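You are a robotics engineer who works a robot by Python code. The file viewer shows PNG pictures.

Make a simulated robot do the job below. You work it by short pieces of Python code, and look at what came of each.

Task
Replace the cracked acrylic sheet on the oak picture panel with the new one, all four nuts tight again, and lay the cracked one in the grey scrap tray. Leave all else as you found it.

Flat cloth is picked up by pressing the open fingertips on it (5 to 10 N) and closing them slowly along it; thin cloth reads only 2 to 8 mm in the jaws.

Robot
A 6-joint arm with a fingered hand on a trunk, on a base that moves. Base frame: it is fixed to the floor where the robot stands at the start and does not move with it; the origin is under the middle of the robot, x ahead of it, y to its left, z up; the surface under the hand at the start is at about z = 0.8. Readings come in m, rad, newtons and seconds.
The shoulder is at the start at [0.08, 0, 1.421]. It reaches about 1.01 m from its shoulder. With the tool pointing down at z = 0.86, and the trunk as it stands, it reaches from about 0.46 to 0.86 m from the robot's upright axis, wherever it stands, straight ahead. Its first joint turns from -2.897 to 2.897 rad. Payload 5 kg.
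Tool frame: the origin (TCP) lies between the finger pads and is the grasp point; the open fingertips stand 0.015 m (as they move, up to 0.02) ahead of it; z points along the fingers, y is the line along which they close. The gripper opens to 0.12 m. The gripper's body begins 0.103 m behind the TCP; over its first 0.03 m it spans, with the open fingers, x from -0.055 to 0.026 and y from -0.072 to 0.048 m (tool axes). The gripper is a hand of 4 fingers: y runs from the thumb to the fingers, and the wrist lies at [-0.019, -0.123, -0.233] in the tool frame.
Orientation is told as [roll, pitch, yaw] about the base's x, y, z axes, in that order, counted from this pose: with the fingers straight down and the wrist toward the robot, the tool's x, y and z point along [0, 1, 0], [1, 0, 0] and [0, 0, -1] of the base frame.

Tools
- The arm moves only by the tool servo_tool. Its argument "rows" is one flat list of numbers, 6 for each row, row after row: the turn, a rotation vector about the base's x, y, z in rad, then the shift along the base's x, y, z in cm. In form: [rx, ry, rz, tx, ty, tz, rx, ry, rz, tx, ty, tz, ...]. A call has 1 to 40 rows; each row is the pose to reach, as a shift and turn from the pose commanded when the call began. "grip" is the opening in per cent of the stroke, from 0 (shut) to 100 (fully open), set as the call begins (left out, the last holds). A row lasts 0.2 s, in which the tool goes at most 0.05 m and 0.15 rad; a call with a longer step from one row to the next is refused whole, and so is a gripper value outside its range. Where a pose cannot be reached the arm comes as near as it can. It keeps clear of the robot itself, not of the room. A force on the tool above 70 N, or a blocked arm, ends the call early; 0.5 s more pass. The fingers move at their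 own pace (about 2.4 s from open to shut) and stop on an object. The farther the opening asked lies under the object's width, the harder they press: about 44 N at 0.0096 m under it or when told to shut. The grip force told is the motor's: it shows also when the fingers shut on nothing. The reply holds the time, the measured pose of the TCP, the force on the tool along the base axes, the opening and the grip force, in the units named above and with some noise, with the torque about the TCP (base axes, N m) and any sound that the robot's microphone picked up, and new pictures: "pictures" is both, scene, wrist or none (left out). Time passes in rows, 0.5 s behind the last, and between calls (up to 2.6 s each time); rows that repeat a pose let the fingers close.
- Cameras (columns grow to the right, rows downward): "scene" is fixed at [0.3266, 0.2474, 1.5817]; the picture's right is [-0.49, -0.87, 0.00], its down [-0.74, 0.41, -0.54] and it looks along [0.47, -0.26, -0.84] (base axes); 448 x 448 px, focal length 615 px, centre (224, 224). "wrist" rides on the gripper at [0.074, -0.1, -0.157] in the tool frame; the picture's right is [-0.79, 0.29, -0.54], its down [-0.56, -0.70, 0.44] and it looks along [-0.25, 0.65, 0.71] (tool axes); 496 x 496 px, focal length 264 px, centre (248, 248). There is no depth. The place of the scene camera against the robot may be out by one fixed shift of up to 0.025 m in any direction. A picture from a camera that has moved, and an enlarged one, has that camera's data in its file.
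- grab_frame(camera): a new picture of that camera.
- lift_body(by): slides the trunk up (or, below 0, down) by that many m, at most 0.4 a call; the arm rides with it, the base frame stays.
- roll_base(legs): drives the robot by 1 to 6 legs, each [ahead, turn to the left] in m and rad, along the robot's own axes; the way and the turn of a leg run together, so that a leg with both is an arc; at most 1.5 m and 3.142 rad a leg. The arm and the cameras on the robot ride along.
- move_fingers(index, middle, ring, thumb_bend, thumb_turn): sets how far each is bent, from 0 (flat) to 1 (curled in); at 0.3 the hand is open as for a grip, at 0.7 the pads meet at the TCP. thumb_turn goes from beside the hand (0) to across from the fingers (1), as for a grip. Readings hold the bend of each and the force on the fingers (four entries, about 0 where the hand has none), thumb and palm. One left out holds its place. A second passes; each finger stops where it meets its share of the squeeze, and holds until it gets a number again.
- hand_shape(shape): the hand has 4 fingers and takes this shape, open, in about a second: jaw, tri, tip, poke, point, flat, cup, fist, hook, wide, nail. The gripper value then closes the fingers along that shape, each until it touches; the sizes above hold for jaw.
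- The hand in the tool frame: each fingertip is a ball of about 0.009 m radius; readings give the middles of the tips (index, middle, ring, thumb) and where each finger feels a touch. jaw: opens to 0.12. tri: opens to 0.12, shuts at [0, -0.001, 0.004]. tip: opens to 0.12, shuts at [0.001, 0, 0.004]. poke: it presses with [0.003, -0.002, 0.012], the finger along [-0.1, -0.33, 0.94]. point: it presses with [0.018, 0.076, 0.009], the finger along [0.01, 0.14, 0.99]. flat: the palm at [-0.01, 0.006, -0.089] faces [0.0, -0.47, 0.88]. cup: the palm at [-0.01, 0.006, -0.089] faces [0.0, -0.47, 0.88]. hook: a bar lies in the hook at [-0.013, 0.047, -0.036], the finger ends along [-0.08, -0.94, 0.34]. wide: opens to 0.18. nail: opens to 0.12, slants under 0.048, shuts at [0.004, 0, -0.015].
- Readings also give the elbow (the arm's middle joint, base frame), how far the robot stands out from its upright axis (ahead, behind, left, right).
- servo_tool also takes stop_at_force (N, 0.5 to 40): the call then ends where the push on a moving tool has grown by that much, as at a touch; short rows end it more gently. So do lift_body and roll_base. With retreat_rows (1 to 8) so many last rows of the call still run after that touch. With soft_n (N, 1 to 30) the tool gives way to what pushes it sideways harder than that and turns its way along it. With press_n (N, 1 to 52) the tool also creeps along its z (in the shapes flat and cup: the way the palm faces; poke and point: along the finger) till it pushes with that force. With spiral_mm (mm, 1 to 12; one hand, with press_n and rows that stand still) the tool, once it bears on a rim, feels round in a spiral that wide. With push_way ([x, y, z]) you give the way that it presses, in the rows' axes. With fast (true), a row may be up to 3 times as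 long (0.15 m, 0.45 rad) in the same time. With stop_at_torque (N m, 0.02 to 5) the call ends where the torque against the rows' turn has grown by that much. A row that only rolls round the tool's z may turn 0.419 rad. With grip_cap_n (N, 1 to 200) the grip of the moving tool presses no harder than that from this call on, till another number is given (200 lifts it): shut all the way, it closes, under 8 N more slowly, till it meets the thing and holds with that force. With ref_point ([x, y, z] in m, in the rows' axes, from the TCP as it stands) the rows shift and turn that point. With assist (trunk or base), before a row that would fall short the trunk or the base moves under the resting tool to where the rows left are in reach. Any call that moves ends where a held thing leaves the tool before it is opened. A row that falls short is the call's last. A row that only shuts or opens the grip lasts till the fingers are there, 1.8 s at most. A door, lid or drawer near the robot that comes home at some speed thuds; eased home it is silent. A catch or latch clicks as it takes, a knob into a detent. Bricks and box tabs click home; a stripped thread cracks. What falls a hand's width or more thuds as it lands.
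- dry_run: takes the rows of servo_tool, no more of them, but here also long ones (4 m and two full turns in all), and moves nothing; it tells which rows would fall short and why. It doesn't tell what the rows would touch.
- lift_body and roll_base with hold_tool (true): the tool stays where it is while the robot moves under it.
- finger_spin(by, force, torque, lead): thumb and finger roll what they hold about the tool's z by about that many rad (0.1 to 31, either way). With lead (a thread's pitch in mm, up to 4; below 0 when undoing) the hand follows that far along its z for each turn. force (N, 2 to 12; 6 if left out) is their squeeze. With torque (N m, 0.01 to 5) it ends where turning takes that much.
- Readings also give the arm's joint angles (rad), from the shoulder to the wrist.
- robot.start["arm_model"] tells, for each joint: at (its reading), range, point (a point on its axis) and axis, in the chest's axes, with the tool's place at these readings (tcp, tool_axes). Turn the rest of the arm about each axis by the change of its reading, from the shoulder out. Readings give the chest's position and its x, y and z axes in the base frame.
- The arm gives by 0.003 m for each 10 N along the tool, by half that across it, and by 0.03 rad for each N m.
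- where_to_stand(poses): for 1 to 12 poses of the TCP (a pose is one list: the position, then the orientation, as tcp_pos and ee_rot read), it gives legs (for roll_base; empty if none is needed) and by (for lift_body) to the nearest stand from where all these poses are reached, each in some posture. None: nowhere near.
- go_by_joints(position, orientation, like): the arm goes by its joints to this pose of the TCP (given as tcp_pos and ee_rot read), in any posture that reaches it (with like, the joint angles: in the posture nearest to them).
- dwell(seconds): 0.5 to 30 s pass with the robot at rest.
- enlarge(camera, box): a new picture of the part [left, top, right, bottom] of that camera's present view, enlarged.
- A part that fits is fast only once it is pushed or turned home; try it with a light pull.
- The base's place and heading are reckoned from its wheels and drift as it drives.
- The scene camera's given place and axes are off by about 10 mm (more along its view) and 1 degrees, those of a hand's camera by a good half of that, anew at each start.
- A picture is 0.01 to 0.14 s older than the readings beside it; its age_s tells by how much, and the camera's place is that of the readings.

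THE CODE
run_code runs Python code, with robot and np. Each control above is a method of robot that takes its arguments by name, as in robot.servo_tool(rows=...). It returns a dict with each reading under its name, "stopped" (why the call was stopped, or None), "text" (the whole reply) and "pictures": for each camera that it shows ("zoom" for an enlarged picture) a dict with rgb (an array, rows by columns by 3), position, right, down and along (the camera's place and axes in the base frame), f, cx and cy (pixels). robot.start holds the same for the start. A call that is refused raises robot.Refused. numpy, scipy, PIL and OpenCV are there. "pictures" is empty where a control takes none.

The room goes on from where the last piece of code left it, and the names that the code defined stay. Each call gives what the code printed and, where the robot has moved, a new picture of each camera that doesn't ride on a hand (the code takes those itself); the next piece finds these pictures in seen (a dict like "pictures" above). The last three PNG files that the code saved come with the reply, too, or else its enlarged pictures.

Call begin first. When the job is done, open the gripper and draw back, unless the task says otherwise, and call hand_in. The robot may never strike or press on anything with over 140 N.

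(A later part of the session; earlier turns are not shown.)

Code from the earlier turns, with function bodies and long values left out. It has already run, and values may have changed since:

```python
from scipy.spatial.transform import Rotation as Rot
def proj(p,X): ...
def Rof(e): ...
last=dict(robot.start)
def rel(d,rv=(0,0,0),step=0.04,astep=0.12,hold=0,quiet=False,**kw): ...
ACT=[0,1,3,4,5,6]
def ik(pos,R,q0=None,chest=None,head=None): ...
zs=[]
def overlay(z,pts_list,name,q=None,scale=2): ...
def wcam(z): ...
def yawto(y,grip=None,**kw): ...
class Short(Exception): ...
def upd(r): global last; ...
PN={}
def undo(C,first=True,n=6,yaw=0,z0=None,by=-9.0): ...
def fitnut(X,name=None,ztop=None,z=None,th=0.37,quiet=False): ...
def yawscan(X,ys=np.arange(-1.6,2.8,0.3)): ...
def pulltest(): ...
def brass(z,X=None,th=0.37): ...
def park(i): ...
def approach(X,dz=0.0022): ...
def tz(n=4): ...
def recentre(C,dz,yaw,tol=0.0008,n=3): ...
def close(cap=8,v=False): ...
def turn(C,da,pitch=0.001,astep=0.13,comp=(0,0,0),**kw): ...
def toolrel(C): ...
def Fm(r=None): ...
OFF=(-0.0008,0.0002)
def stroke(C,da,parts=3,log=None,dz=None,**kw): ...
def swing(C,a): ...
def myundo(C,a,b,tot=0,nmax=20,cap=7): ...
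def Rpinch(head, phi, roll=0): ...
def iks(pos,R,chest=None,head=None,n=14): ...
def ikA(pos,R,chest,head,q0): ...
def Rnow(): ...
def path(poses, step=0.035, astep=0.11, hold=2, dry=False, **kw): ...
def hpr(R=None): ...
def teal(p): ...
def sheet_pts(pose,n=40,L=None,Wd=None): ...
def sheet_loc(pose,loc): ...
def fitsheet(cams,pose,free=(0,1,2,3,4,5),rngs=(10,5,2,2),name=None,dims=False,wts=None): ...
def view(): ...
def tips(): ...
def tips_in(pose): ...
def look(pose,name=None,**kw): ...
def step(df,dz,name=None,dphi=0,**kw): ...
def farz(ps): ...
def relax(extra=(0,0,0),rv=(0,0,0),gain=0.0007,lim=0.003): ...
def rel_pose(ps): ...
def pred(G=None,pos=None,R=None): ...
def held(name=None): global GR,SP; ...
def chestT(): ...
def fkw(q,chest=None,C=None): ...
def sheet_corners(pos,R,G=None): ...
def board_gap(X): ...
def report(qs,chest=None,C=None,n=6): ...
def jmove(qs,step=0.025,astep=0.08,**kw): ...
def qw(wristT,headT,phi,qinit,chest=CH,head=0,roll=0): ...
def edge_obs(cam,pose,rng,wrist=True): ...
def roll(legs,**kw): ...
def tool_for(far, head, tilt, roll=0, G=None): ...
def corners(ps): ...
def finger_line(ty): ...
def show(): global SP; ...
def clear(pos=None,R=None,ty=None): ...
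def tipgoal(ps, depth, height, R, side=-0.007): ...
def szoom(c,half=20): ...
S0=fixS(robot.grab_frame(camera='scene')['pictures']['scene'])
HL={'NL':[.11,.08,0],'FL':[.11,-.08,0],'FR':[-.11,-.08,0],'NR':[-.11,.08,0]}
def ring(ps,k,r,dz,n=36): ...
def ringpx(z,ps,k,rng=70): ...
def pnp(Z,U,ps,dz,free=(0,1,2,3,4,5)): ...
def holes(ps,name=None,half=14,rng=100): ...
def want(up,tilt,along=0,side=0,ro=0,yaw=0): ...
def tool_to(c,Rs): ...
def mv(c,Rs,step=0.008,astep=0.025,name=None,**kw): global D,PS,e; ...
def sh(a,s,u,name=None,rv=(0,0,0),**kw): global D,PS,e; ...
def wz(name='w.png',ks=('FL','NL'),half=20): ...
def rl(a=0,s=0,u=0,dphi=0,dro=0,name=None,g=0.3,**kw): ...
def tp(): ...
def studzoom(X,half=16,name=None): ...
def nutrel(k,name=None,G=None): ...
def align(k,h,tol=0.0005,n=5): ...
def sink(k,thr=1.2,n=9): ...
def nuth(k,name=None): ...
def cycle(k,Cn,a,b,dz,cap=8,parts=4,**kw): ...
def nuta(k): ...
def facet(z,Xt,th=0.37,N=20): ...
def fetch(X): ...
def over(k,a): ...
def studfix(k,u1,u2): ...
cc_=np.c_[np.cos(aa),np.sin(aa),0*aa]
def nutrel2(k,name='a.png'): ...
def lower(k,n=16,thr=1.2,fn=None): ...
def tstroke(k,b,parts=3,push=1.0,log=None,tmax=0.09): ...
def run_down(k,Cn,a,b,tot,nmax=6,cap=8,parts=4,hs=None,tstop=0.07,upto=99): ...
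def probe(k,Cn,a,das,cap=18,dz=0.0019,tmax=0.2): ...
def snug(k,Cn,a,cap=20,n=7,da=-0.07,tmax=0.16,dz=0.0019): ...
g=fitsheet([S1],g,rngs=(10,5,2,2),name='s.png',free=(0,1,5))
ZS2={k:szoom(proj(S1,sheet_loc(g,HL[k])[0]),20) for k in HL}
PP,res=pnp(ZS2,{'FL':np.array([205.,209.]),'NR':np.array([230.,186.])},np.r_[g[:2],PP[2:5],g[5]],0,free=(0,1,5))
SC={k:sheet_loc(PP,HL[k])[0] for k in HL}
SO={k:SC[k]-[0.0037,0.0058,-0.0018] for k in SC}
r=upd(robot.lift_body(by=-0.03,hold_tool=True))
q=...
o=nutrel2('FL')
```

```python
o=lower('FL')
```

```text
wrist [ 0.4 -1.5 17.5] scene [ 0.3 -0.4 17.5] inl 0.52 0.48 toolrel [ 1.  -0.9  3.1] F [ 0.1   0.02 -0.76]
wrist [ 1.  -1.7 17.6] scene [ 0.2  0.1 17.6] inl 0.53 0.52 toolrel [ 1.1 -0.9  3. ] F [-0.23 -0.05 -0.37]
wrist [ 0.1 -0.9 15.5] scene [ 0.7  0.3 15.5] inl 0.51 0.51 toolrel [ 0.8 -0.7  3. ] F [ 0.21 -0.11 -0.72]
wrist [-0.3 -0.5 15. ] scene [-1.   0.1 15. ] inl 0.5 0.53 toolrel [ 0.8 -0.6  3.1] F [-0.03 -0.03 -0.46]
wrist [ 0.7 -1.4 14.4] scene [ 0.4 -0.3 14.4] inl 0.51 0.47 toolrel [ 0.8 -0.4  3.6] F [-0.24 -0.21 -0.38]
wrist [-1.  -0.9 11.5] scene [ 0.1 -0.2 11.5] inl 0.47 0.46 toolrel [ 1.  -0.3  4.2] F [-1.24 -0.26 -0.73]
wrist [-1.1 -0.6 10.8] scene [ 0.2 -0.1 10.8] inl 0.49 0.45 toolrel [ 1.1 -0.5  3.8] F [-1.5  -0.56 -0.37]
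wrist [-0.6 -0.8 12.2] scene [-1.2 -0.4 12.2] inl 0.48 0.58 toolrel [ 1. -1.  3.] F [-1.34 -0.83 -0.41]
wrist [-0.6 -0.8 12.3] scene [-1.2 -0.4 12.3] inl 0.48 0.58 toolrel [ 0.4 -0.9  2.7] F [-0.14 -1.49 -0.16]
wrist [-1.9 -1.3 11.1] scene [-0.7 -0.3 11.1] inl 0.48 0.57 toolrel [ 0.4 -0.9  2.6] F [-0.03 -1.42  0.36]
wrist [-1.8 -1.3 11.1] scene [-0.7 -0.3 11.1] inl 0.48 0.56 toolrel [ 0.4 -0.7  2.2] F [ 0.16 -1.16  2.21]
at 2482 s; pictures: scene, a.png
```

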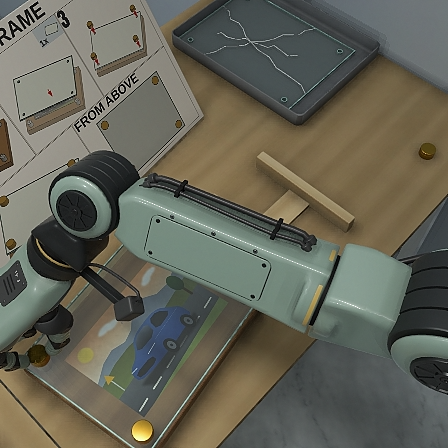

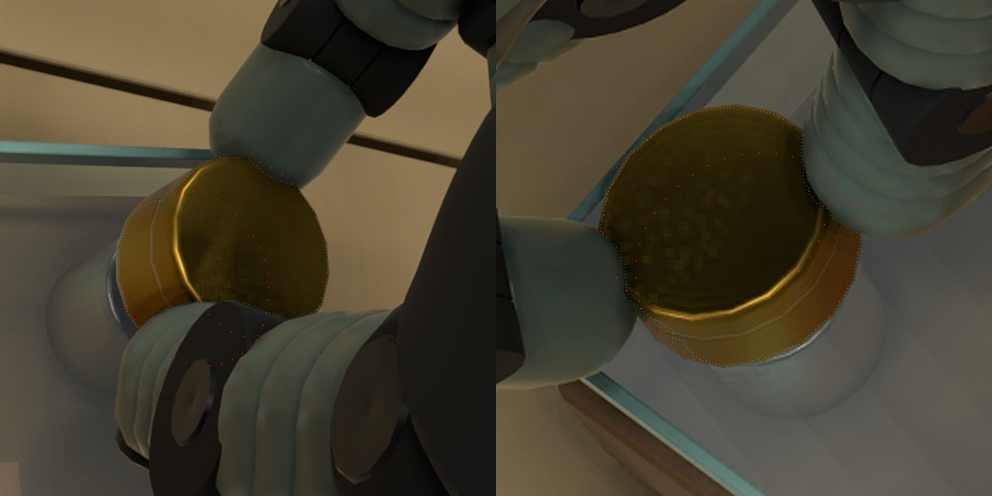

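```python
print(nuth('FL'))
Cn,done,tq=tstroke('FL',-0.3,parts=4);tot=-done
Cn,tot,hs=run_down('FL',Cn,1.55,-0.35,tot,nmax=3,parts=3)
```

```text
(np.float64(9.57), np.float64(0.17), 0.48)
    F[-0.7, 0.4, 2.8] T0.05 r[0.5, -0.5, 2.2] | F[-1.2, 2.4, 0.6] T0.03 r[1.3, -0.2, 2.8] | F[0.9, 2.9, -0.1] T0.04 r[0.7, -0.0, 3.0] | F[-0.0, 1.6, 2.8] T0.05 r[0.4, -0.4, 1.9] nut [-2.0, 0.5, 10.7] None
 height,side,inl [9.31, 0.2, 0.59] nut [-2.2 -2.6 11.7] left [-0.7 -0.1 -0.6]
    F[-0.8, 0.8, -0.3] T0.01 r[0.8, -0.8, 2.7] | F[-0.1, 0.4, -0.2] T0.01 r[1.3, -0.5, 3.1] | F[-0.0, 2.1, 0.8] T0.03 r[1.6, -0.9, 3.0] nut [-1.6, -1.0, 9.3] None
tot 3.7
 height,side,inl [8.98, 0.24, 0.59] nut [-2.6 -1.6 11.3] left [ 0.4  0.3 -0.3]
    F[-0.1, 2.8, 0.2] T0.00 r[-0.6, -0.5, 3.2] | F[-0.2, 1.5, 0.0] T-0.01 r[-0.7, -0.9, 3.4] | F[1.0, 2.6, -0.1] T0.01 r[0.1, -1.3, 3.3] nut [-0.5, 1.1, 8.8] None
tot 5.6
 height,side,inl [8.71, 0.23, 0.56] nut [-1.7 -2.2 11.3] left [ 0.1 -0.7  0.1]
    F[-3.0, 0.9, 0.1] T0.04 r[0.5, -0.9, 2.4] | F[-0.4, 2.5, -0.1] T-0.01 r[0.0, -0.1, 2.8] | F[1.2, 1.8, 0.1] T0.01 r[0.4, -0.4, 2.0] nut [-2.1, -0.4, 9.8] None
tot 7.5
at 2541 s; pictures: scene, s.png, a.png
```

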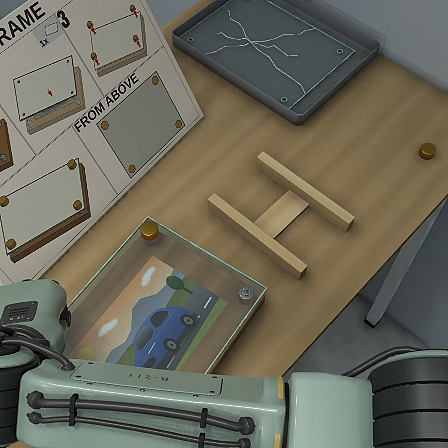

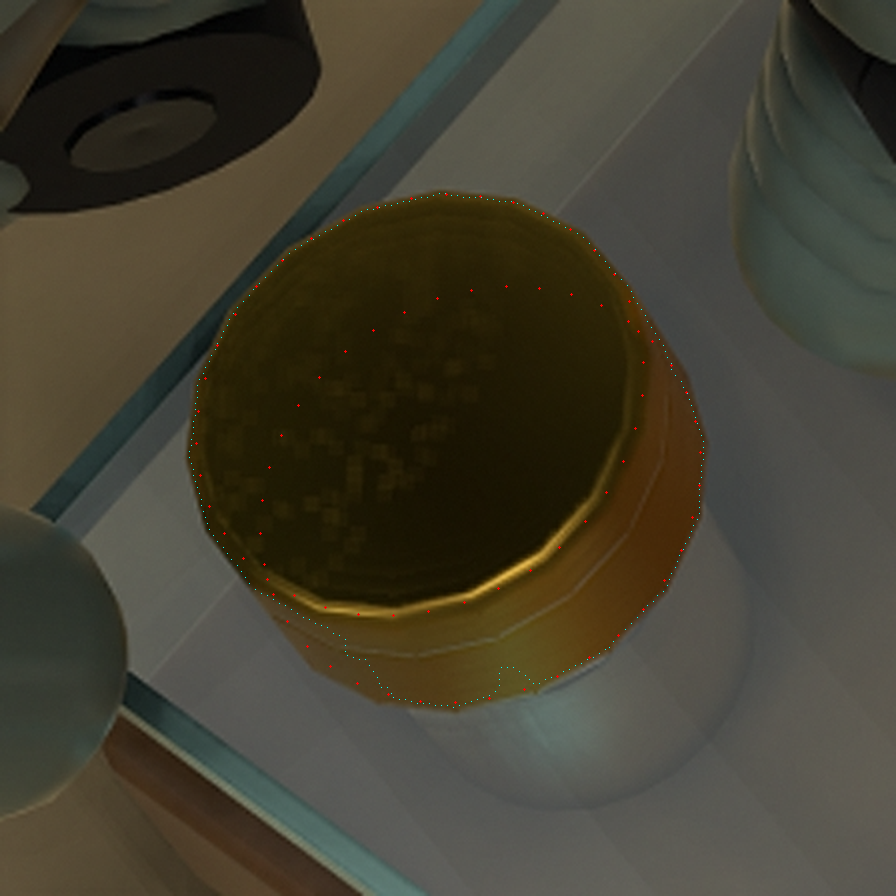

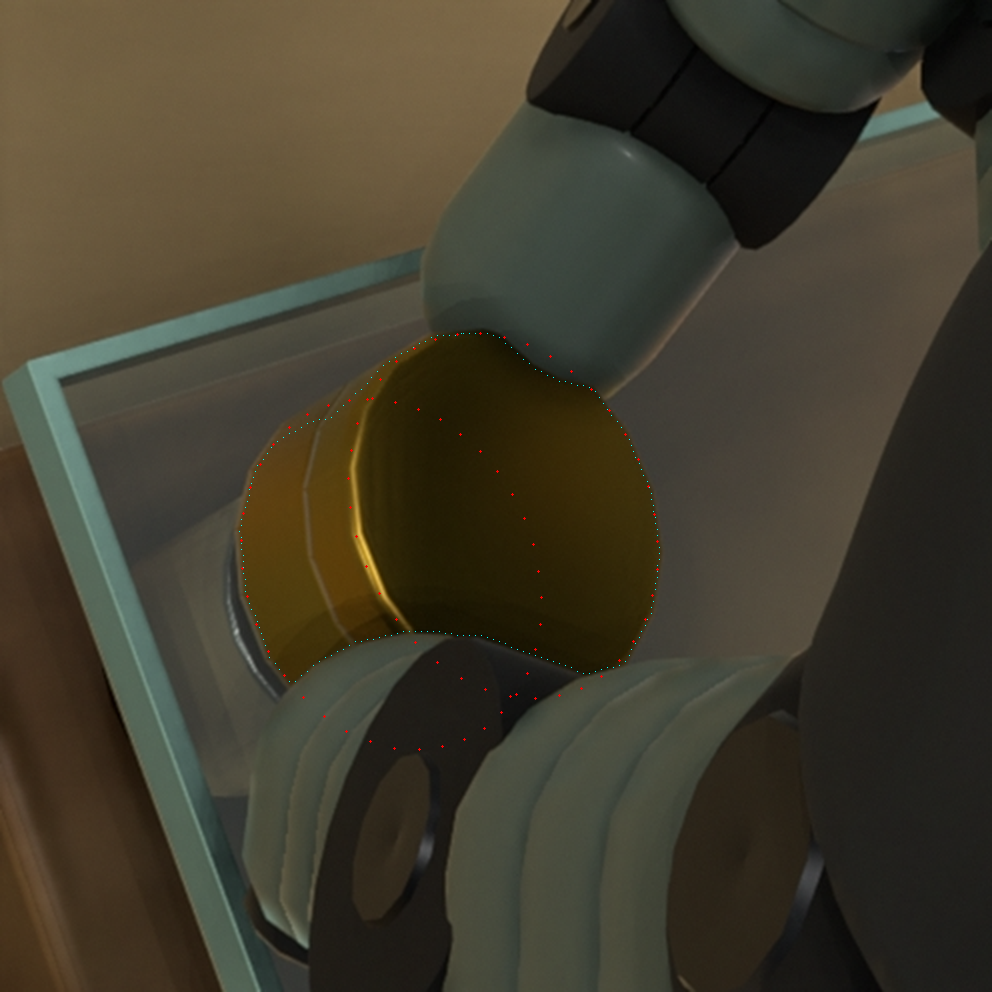

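```python
Cn,tot,hs=run_down('FL',Cn,1.55,-0.35,tot,nmax=9,parts=4,hs=hs,upto=22)
```

```text
height,side,inl [8.45, 0.23, 0.55] nut [-2.8 -1.1 11.7] left [ 0.5 -0.4  0.3]
    F[-1.5, 0.6, 0.3] T0.02 r[-0.1, -1.1, 2.2] | F[-2.1, 1.4, 0.4] T0.00 r[0.4, -1.3, 2.6] | F[0.7, 3.0, 0.5] T0.00 r[0.5, -0.9, 3.0] | F[0.2, 1.4, 1.0] T0.02 r[0.1, -1.0, 2.8] nut [-1.5, 1.0, 9.6] None
tot 9.4
 height,side,inl [8.14, 0.26, 0.55] nut [-2.1 -2.1 10.1] left [ 0.5 -0.1  0.4]
    F[-2.4, 0.9, 0.2] T0.03 r[-0.2, -0.5, 1.9] | F[0.3, 2.1, 0.0] T0.00 r[-0.7, 0.2, 2.1] | F[0.8, 2.0, 0.8] T0.00 r[-0.7, 0.2, 2.1] | F[0.1, 0.6, 1.0] T0.00 r[-1.0, -0.1, 1.9] nut [-1.7, -0.2, 9.0] None
tot 11.3
 height,side,inl [7.87, 0.25, 0.54] nut [-1.2 -2.   9.6] left [-0.7 -0.5 -0.8]
    F[-0.2, 0.9, 1.9] T0.03 r[0.6, -1.1, 2.4] | F[-0.1, 0.5, 0.8] T0.02 r[1.1, -0.9, 3.2] | F[0.8, 2.1, 0.1] T0.02 r[1.3, -0.6, 3.5] | F[1.0, 2.7, 1.2] T0.00 r[2.1, -1.1, 3.0] nut [-2.7, -0.5, 9.2] None
tot 13.2
 height,side,inl [7.55, 0.29, 0.59] nut [-1.6 -2.5  9.2] left [ 0.9  0.2 -0.8]
    F[-0.2, 1.5, -0.0] T0.04 r[-0.7, -0.3, 3.0] | F[-0.4, -0.1, 0.5] T0.00 r[-0.6, -0.3, 3.1] | F[0.2, 1.5, 0.4] T0.01 r[0.1, -0.2, 3.6] | F[-0.1, -0.3, 0.9] T0.02 r[-0.4, -0.7, 3.1] nut [-1.9, 0.0, 9.2] None
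tot 15.1
 height,side,inl [7.28, 0.3, 0.56] nut [-2.8 -1.2  9.7] left [-0.1 -0.7  0.5]
    F[0.2, 1.4, -0.0] T0.00 r[0.1, -0.7, 2.1] | F[0.6, 0.8, -0.2] T0.03 r[0.6, -0.8, 2.5] | F[-0.3, 0.2, 0.9] T0.01 r[0.2, -1.1, 2.3] | F[0.1, 0.4, 0.7] T0.01 r[0.7, -1.2, 2.2] nut [-1.5, 0.5, 9.5] None
tot 17.0
 height,side,inl [7.01, 0.3, 0.57] nut [-0.9 -1.4  9.7] left [-0.1  0.4  0.6]
    F[-0.5, 1.4, 0.2] T0.01 r[0.7, -0.7, 2.1] | F[-0.4, 1.0, 0.6] T0.01 r[0.9, -0.8, 2.2] | F[1.0, 2.8, 0.5] T0.00 r[1.1, -0.5, 2.4] | F[0.2, 1.2, 1.0] T0.04 r[0.9, -1.0, 2.1] nut [-1.2, -0.8, 9.5] None
tot 18.9
 height,side,inl [6.71, 0.32, 0.59] nut [-1.7 -2.1  8.4] left [0.7 0.3 0.3]
    F[-2.3, 0.8, -0.1] T0.04 r[0.1, -0.3, 2.8] | F[-0.8, 0.1, 0.5] T0.04 r[0.4, -0.4, 2.3] | F[0.3, 0.7, 0.0] T0.02 r[0.9, -0.0, 2.7] | F[1.1, 0.4, 0.9] T0.02 r[1.6, 0.5, 2.3] nut [-2.5, -0.0, 7.5] None
tot 20.8
 height,side,inl [6.44, 0.34, 0.58] nut [-2.8 -1.5  8.6] left [ 0.1 -0.2 -0.6]
    F[0.9, 2.2, 0.0] T0.02 r[-0.5, -1.4, 4.0] | F[0.2, 0.8, 1.0] T0.01 r[-0.2, -1.8, 4.1] | F[-0.9, 1.5, 0.5] T0.01 r[-0.1, -2.5, 4.3] | F[0.6, 0.6, 0.1] T0.04 r[0.5, -2.2, 4.3] nut [-2.4, 0.2, 7.3] None
tot 22.7
at 2681 s; pictures: scene, s.png, a.png
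```

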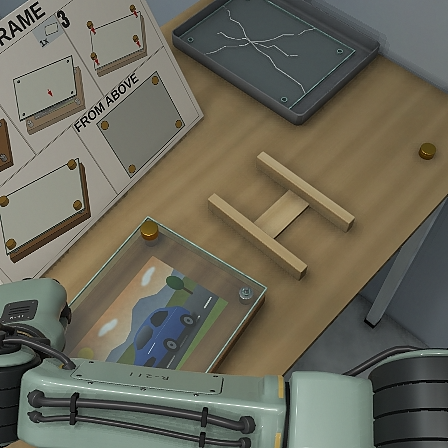

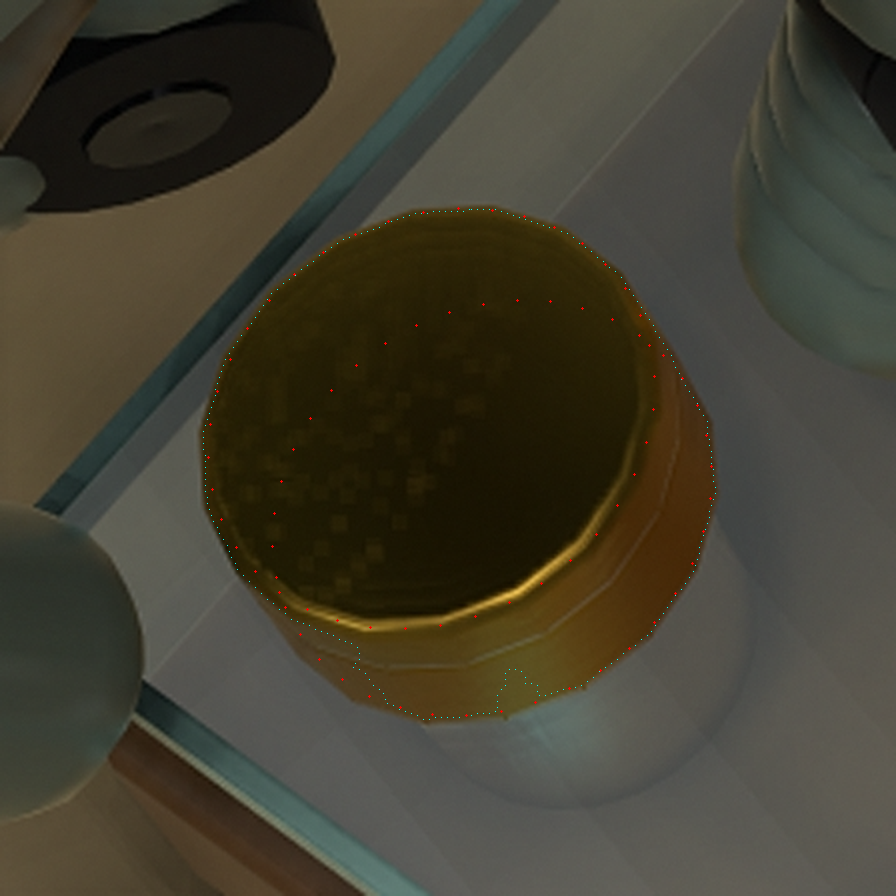

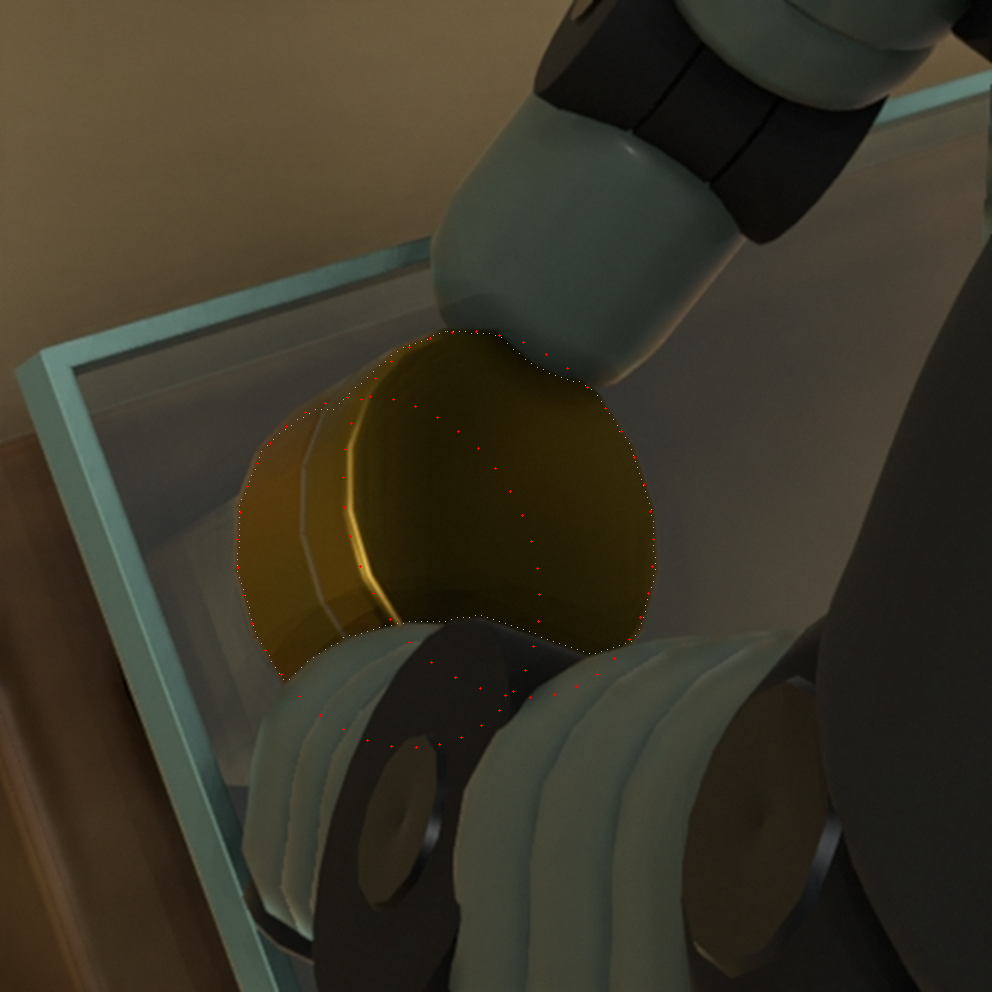

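```python
Cn,tot,hs=run_down('FL',Cn,1.55,-0.35,tot,nmax=4,hs=hs,tstop=0.06,cap=9)
```

```text
height,side,inl [6.15, 0.35, 0.57] nut [-1.4 -2.   9.1] left [0.5 0.2 0.8]
    F[-0.8, 1.2, 0.3] T0.03 r[-1.3, -1.3, 3.2] | F[-0.8, 2.7, 0.2] T0.03 r[-1.0, -1.2, 3.3] | F[-0.6, 1.2, 0.6] T0.01 r[-1.2, -1.5, 3.5] | F[1.0, 2.7, 0.8] T0.05 r[-1.1, -1.6, 3.4] | F[0.3, 0.7, 0.5] T0.03 r[-1.3, -1.8, 3.2] | F[1.6, 1.7, 0.6] T0.01 r[-0.8, -1.8, 3.2] nut [-1.7, -0.7, 7.7] None
tot 24.6
 height,side,inl [5.87, 0.36, 0.55] nut [-1.6 -1.6  8. ] left [ 0.2 -0.3  0.6]
    F[-0.8, 0.3, -0.1] T0.03 r[-0.5, -0.7, 3.1] | F[-0.3, 0.1, 0.9] T0.01 r[-0.1, -0.4, 3.3] | F[0.7, 2.1, 0.7] T0.01 r[-0.2, -0.0, 3.5] | F[-0.2, 0.3, 0.4] T0.03 r[-0.7, -0.6, 3.5] | F[0.1, 1.4, 0.5] T0.00 r[-0.5, -0.8, 3.0] | F[0.7, 1.4, 0.9] T0.02 r[-0.5, -0.7, 2.9] nut [-1.6, -0.0, 7.3] None
tot 26.5
 height,side,inl [5.65, 0.36, 0.53] nut [-1.7 -2.   8. ] left [-0.5 -0.2 -0.1]
    F[-0.7, 0.4, 0.4] T0.05 r[0.0, -1.3, 3.2] | F[-1.0, 0.5, 0.6] T0.09 r[-0.1, -1.6, 3.4] nut [-0.3, -0.4, 7.7] None
tot 27.1
at 2736 s; pictures: scene, s.png, a.png
```

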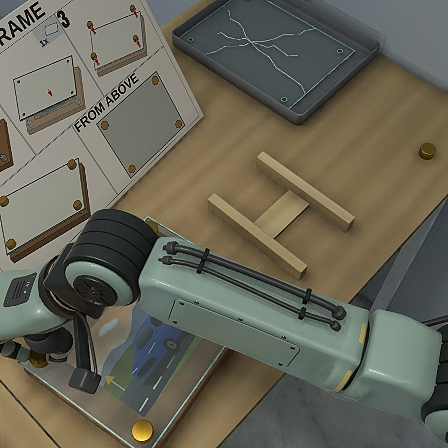

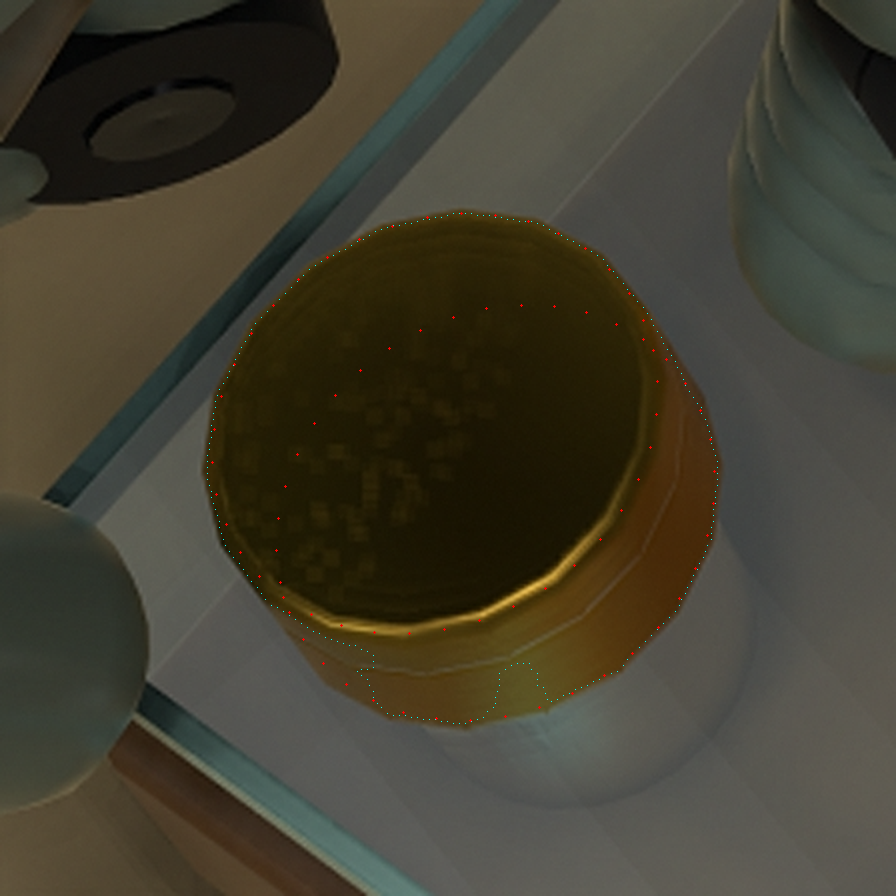

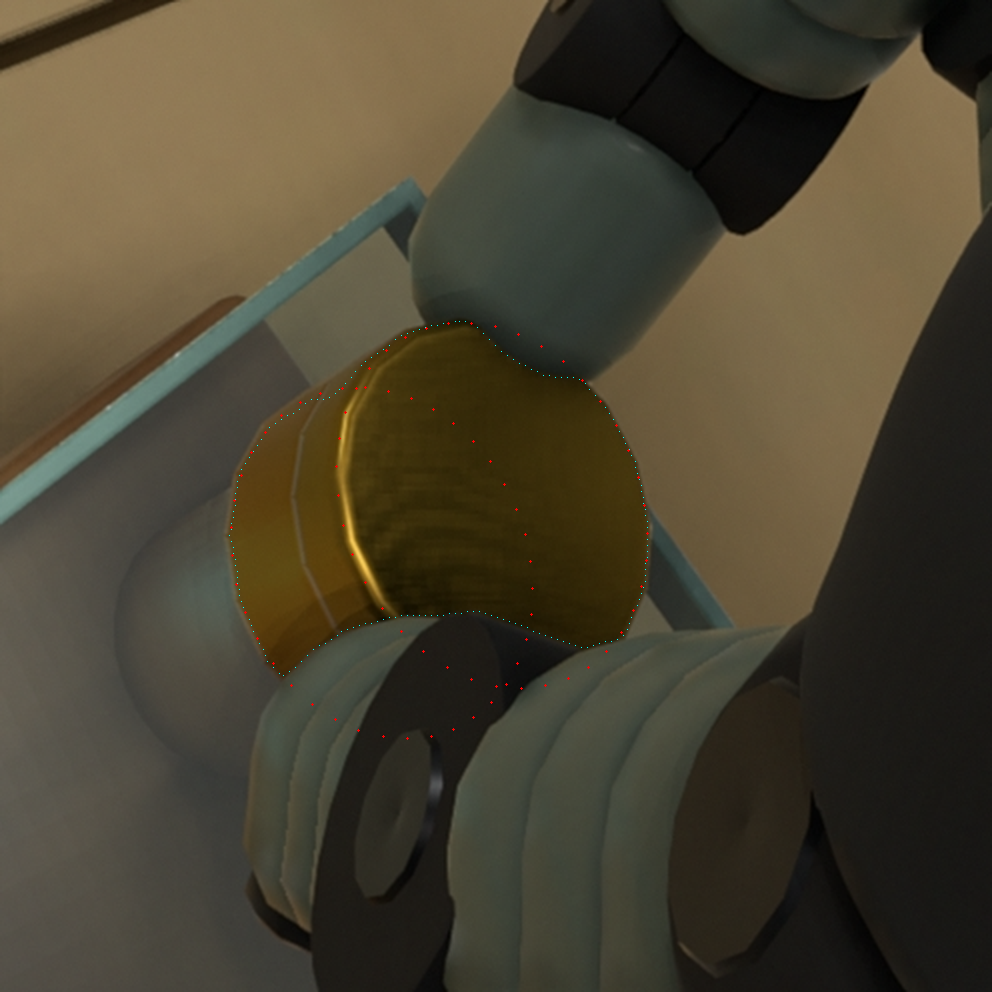

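```python
def snug(k,Cn,a,cap=17,n=7,da=-0.07,tmax=0.14,dz=0.002):
    global OFF
    Cn=swing(Cn,a);O=OFF;OFF=(-0.0008,0.0008)
    try: Cn,im,d=recentre(Cn,dz,a,tol=0.0005,n=5)
    finally: OFF=O
    f0=facet(zs[-1],Cn,th=0.44);print(' facet',f0,'left',(d*1000).round(1))
    close(8);close(cap);C=Cn.copy();out=[];y0=last['ee_rot'][2]
    for j in range(n):
        f=Fm();c=np.r_[np.clip(0.00025*f[:2],-0.001,0.001),np.clip(0.0002*(f[2]-0.5),-0.0005,0.0007)]
        turn(C,da,comp=c,astep=0.06);tq=tz(5);C2,im=fitnut(Cn,quiet=True);tr_=toolrel(C2)
        print('   yaw %.2f'%last['ee_rot'][2],'F',Fm().round(1).tolist(),'Tz',tq,'toolrel',tr_.tolist(),'w',last['width'],last['stopped']);out.append(tq)
        if tq>tmax or np.linalg.norm(Fm()[:2])>3.6 or last['width']<0.015 or abs(tr_[0]-0.6)>2.0: break
    y1=last['ee_rot'][2]
    Cn=swing(Cn,a);Cn,im=fitnut(Cn,'a.png',quiet=True);f1=facet(zs[-1],Cn,th=0.44);print(' facet',f1,'hand turned %.2f'%(y0-y1),'nut turned (mod 0.349)',round((f0[0]-f1[0]+0.03)%(np.pi/9)-0.03,3))
    return Cn,out
Cn,out=snug('FL',Cn,1.45)
print(nuth('FL'),nuta('FL'))
```

```text
facet (0.088, 0.069, 203) left [-0.1  0.3  0.5]
   yaw 1.38 F [-2.0, 1.6, 0.7] Tz 0.062 toolrel [0.6, -1.6, 1.9] w 0.0169 None
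   yaw 1.32 F [-1.1, 0.0, 0.2] Tz 0.112 toolrel [0.4, -1.9, 2.4] w 0.0167 None
   yaw 1.25 F [1.1, 1.1, 0.1] Tz 0.106 toolrel [0.3, -1.7, 2.6] w 0.016 None
   yaw 1.17 F [0.5, -0.7, 0.0] Tz 0.118 toolrel [0.9, -2.0, 2.7] w 0.0165 None
   yaw 1.10 F [-0.6, -0.2, 0.3] Tz 0.114 toolrel [0.9, -2.3, 2.7] w 0.0153 None
   yaw 1.04 F [-0.6, -0.3, -0.0] Tz 0.142 toolrel [0.5, -2.3, 2.4] w 0.0153 None
 facet (0.178, 0.065, 201) hand turned 0.41 nut turned (mod 0.349) 0.259
(np.float64(5.71), np.float64(0.35), 0.52) (0.168, 0.073, 336)
at 2774 s; pictures: scene, a.png
```

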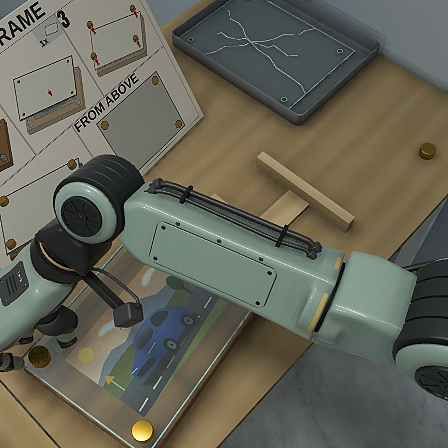

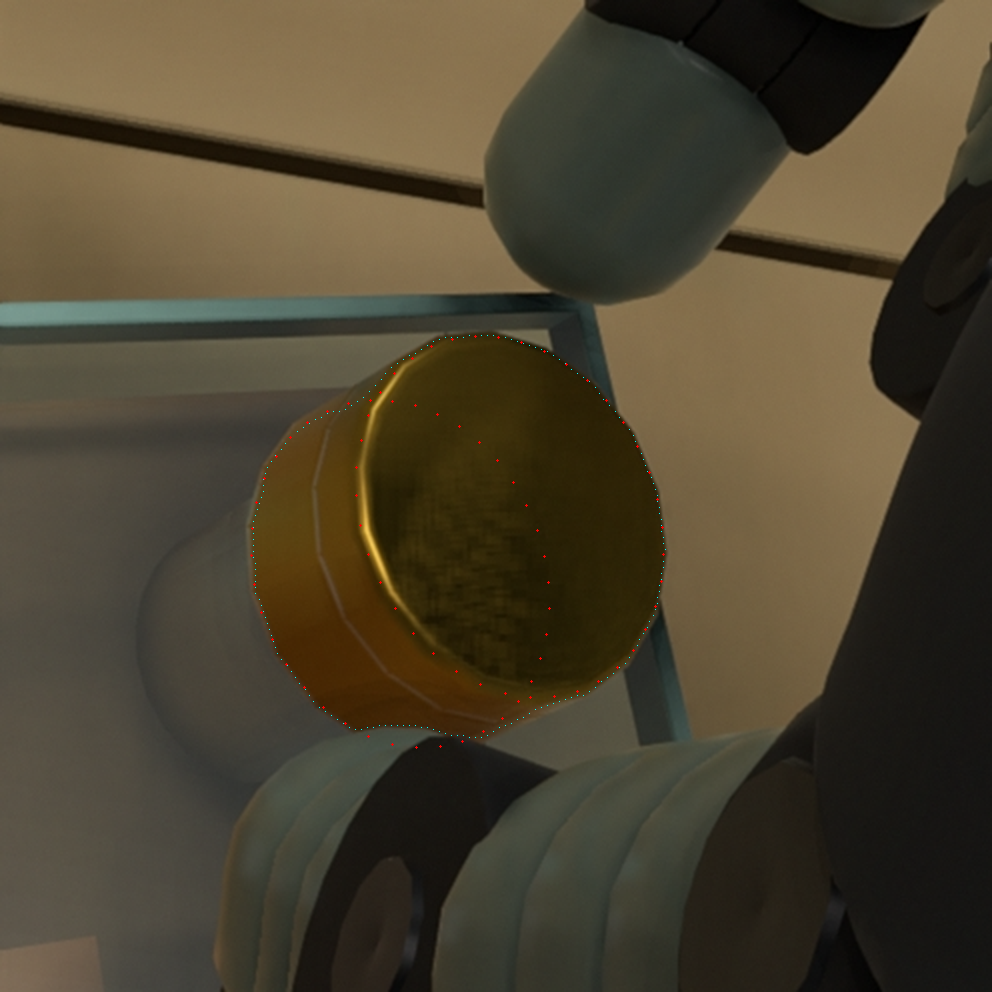

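```python
rel([0,0,0.05],step=0.01,quiet=True);yawto(0)
r=upd(robot.lift_body(by=0.035,hold_tool=True));print(r['chest position'],r['tcp_pos'])
fitnut.__defaults__=(None,None,None,0.37,False)
fetch(PN[0]+[-0.0045,-0.005,0])
fitnut.__defaults__=(None,None,None,0.40,False)
```

```text
[0.0515, -0.1987, 1.4079] [0.6393, 0.2829, 0.9146]
{'t': 2785.0, 'stopped': None, 'tcp_pos': [0.6824, -0.3782, 0.8948], 'ee_rot': [0.0, -0.004, 0.003], 'ft_force': [-0.2, 0.0, 0.2], 'wrist_torque': [0.03, 0.02, 0.03], 'width': 0.0373, 'grip_force': 0.1}
{'t': 2785.9, 'stopped': None, 'tcp_pos': [0.6785, -0.376, 0.8551], 'ee_rot': [0.008, 0.006, -0.008], 'ft_force': [0.3, -0.6, -0.3], 'wrist_torque': [0.02, 0.0, -0.01], 'width': 0.0373, 'grip_force': 0.1}
nut [ 0.6798 -0.3765  0.8152] rel tcp mm [  1.3  -0.5 -39.9] inl 0.76
nut [ 0.6798 -0.3766  0.815 ] rel tcp mm [  1.3  -0.6 -40.1] inl 0.75
nut [ 0.6795 -0.3772  0.8151] rel tcp mm [ -0.9  -0.4 -21.6] inl 0.74
nut [ 0.6799 -0.3758  0.8154] rel tcp mm [ -0.8   0.3 -19.6] inl 0.75
t 2788.5 tcp [0.6807, -0.3761, 0.835] [0.001, -0.001, 0.001] F [-0.32, -0.01, 0.27] T [-0.02, 0.01, -0.03] w 0.0373 g 0.0 ff [0.0, 0.0, 0.0, 0.1, 0.0, 0.1] tips [-0.0001, 0.0273, 0.0046] [-0.0001, -0.0287, 0.0028] stopped None
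    stops so far : 2
nut [ 0.68   -0.3759  0.8151] rel tcp mm [ -0.7   0.2 -19.9] inl 0.74
nut [ 0.6809 -0.376   0.8144] rel tcp mm [-0.7  0.3 -6.9] inl 0.74
t 2789.8 tcp [0.6816, -0.3763, 0.8213] [0.001, -0.001, 0.001] F [0.01, 0.36, -0.15] T [0.02, -0.04, -0.02] w 0.0373 g 0.1 ff [0.1, 0.0, 0.1, 0.0, 0.0, 0.1] tips [-0.0001, 0.0273, 0.0046] [-0.0001, -0.0287, 0.0028] stopped None
    stops so far : 2
nut [ 0.681  -0.3761  0.8142] rel tcp mm [-0.6  0.2 -7.1] inl 0.71
nut [ 0.6791 -0.3769  0.8148] rel tcp mm [-0.8  0.3 -1.9] inl 0.69
t 2790.9 tcp [0.6799, -0.3772, 0.8167] [0.001, -0.001, 0.001] F [0.04, 0.38, 0.05] T [0.0, -0.02, 0.0] w 0.0373 g 0.2 ff [0.0, 0.1, 0.0, 0.1, 0.1, 0.1] tips [-0.0001, 0.0273, 0.0046] [-0.0001, -0.0287, 0.0028] stopped None
    stops so far : 2
 closed w 0.0201 F [0.04 0.29 0.09] ff 7.3 7.5 [0.0009, 0.0181, 0.005] [0.0003, -0.0216, 0.0037]
t 2796.6 tcp [0.6791, -0.3759, 0.9117] [0.001, -0.001, 0.001] F [0.1, -0.14, -0.12] T [0.0, 0.0, 0.02] w 0.0201 g 7.9 ff [7.4, 0.1, 0.1, 0.0, 7.3, 0.1] tips [0.0009, 0.0181, 0.005] [0.0003, -0.0216, 0.0037] stopped None
    touch : [[0.0007, 0.0121, 0.0057], None, None, [0.0004, -0.0127, 0.004]]
    stops so far : 2
nut [ 0.6774 -0.3761  0.9086] rel tcp mm [-1.7 -0.2 -3.1] inl 0.52
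[-0.2 -1.7  3. ]
at 2797 s; pictures: scene, a.png, b.png
```

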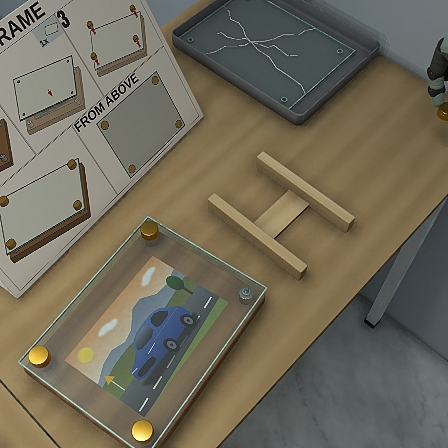

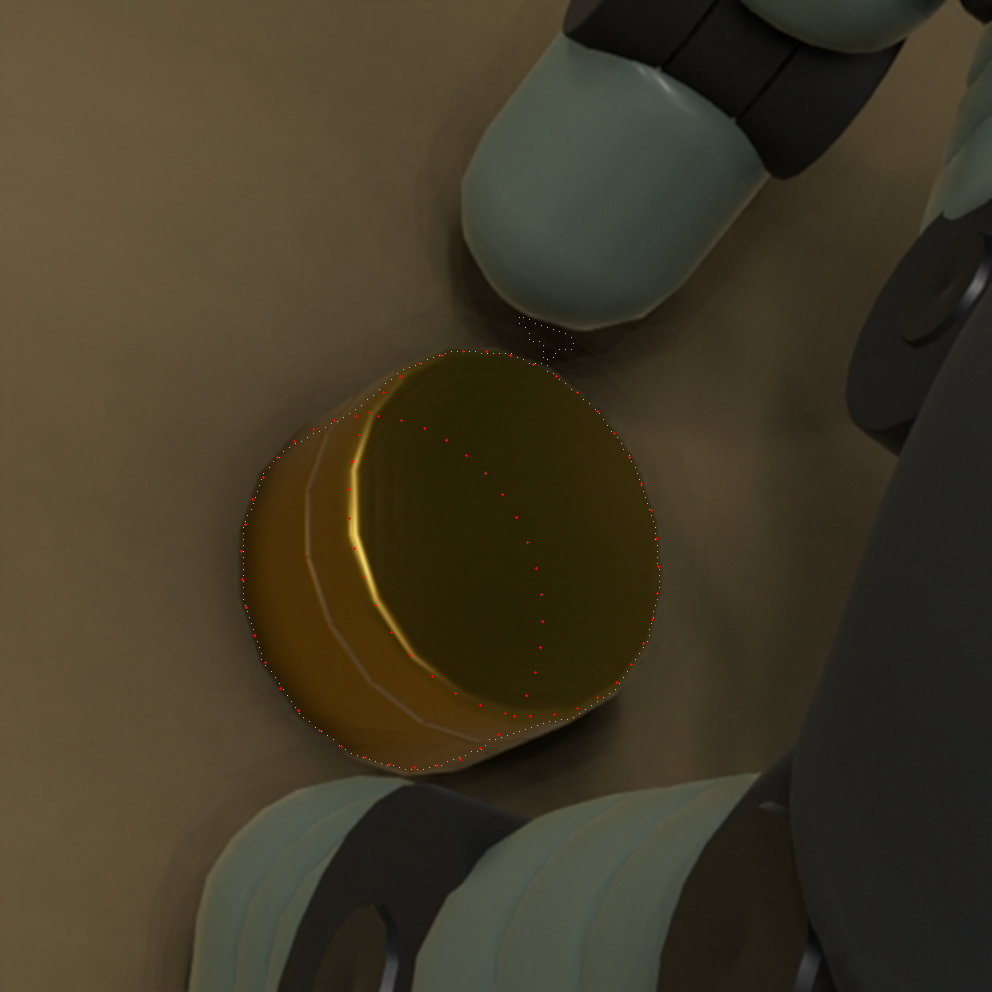

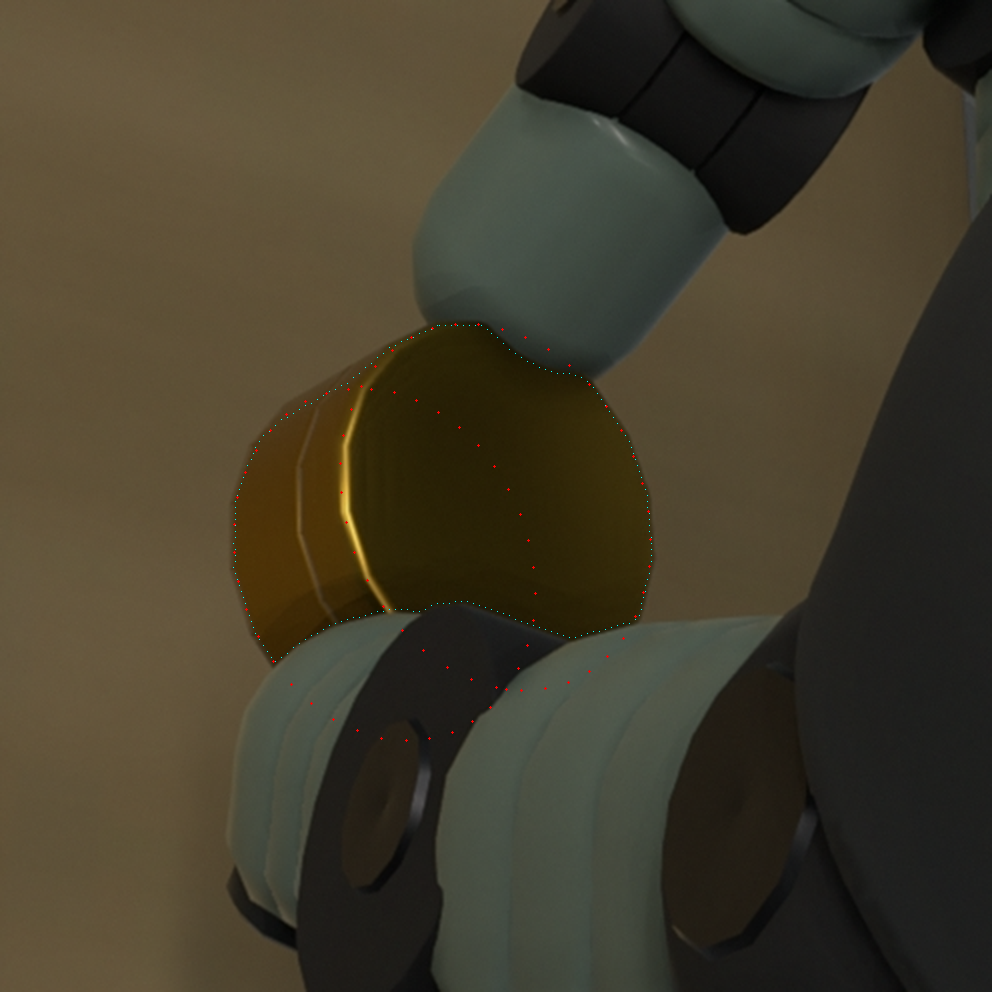

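```python
zc=szoom(proj(S0,SC['NR']),20);overlay(zc,[SC['NR']+cc_[::4]*0.0021],'s.png',scale=1)
z1,z2=over('NR',1.3)
```

```text
{'t': 2802.5, 'stopped': None, 'tcp_pos': [0.5951, 0.0153, 0.8975], 'ee_rot': [0.0, -0.002, 0.003], 'ft_force': [-0.6, 0.4, -0.5], 'wrist_torque': [0.01, 0.02, -0.02], 'width': 0.0206, 'grip_force': 8.7}
t 2805.2 tcp [0.594, 0.0144, 0.8982] [-0.002, -0.004, 1.301] F [-0.02, -0.17, -0.37] T [-0.05, -0.01, 0.01] w 0.0206 g 8.0 ff [6.9, 0.1, 0.1, 0.1, 6.9, 0.0] tips [0.0022, 0.0182, 0.0052] [0.0002, -0.0205, 0.0031] stopped None
    touch : [[0.0015, 0.0118, 0.0049], None, None, [-0.0005, -0.0127, 0.0029]]
    stops so far : 2
at 2805 s; pictures: scene, s.png, a.png
```

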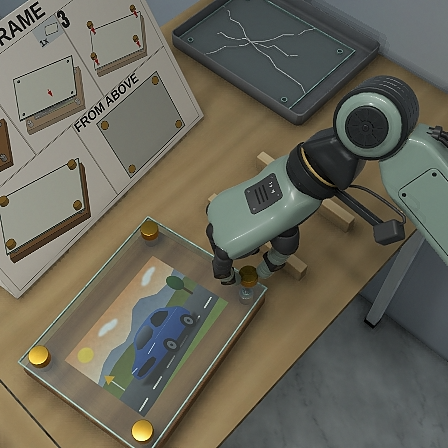

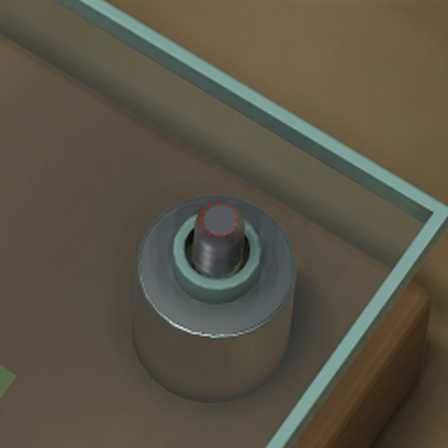

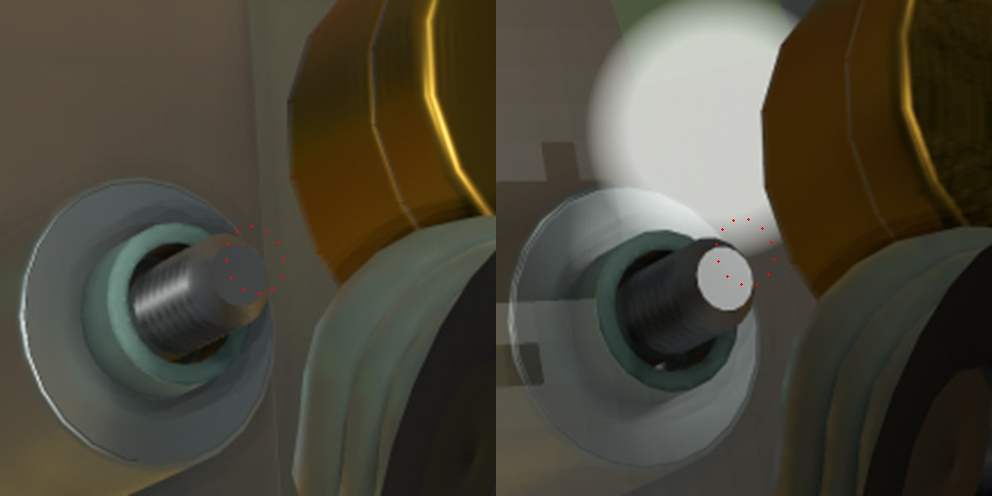

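```python
studfix('NR',(238,275),(725-496,278))
o=nutrel2('NR','b.png')
rel(np.array([0,0,0.0195])-o,step=0.005,hold=3,quiet=True)
o=lower('NR')
```

```text
[0.5954 0.0146 0.8506] [0.00011655299100381475, 0.00011655299100391374] [0.5955 0.0146 0.8506] scene-odom [0.0031 0.0064 0.0018]
wrist [-1.5 -1.5 43.8] scene [-1.6  0.1 43.8] inl 0.49 0.56 toolrel [-0.4 -1.3  3.8] F [-0.02 -0.17 -0.37]
wrist [ 1.4 -1.3 19. ] scene [ 0.7 -0.7 19. ] inl 0.5 0.53 toolrel [-0.4 -1.1  4. ] F [ 0.13  0.2  -0.54]
wrist [-0.8 -0.  19.5] scene [-1.1  0.3 19.5] inl 0.51 0.53 toolrel [ 0.1 -1.4  3.9] F [-0.18 -0.06 -0.43]
wrist [ 0.  -0.8 17.1] scene [ 0.4 -0.4 17.1] inl 0.5 0.52 toolrel [ 0.1 -1.3  4.1] F [ 0.36  0.08 -0.61]
wrist [ 0.1 -2.1 15.9] scene [-0.2 -0.7 15.9] inl 0.52 0.51 toolrel [ 0.1 -1.3  4. ] F [ 0.02  0.2  -0.39]
wrist [ 0.1 -2.2 16. ] scene [-0.3 -0.7 16. ] inl 0.53 0.54 toolrel [ 0.1 -1.4  3.4] F [ 0.21 -0.09  1.43]
at 2812 s; pictures: scene, b.png, a.png
```

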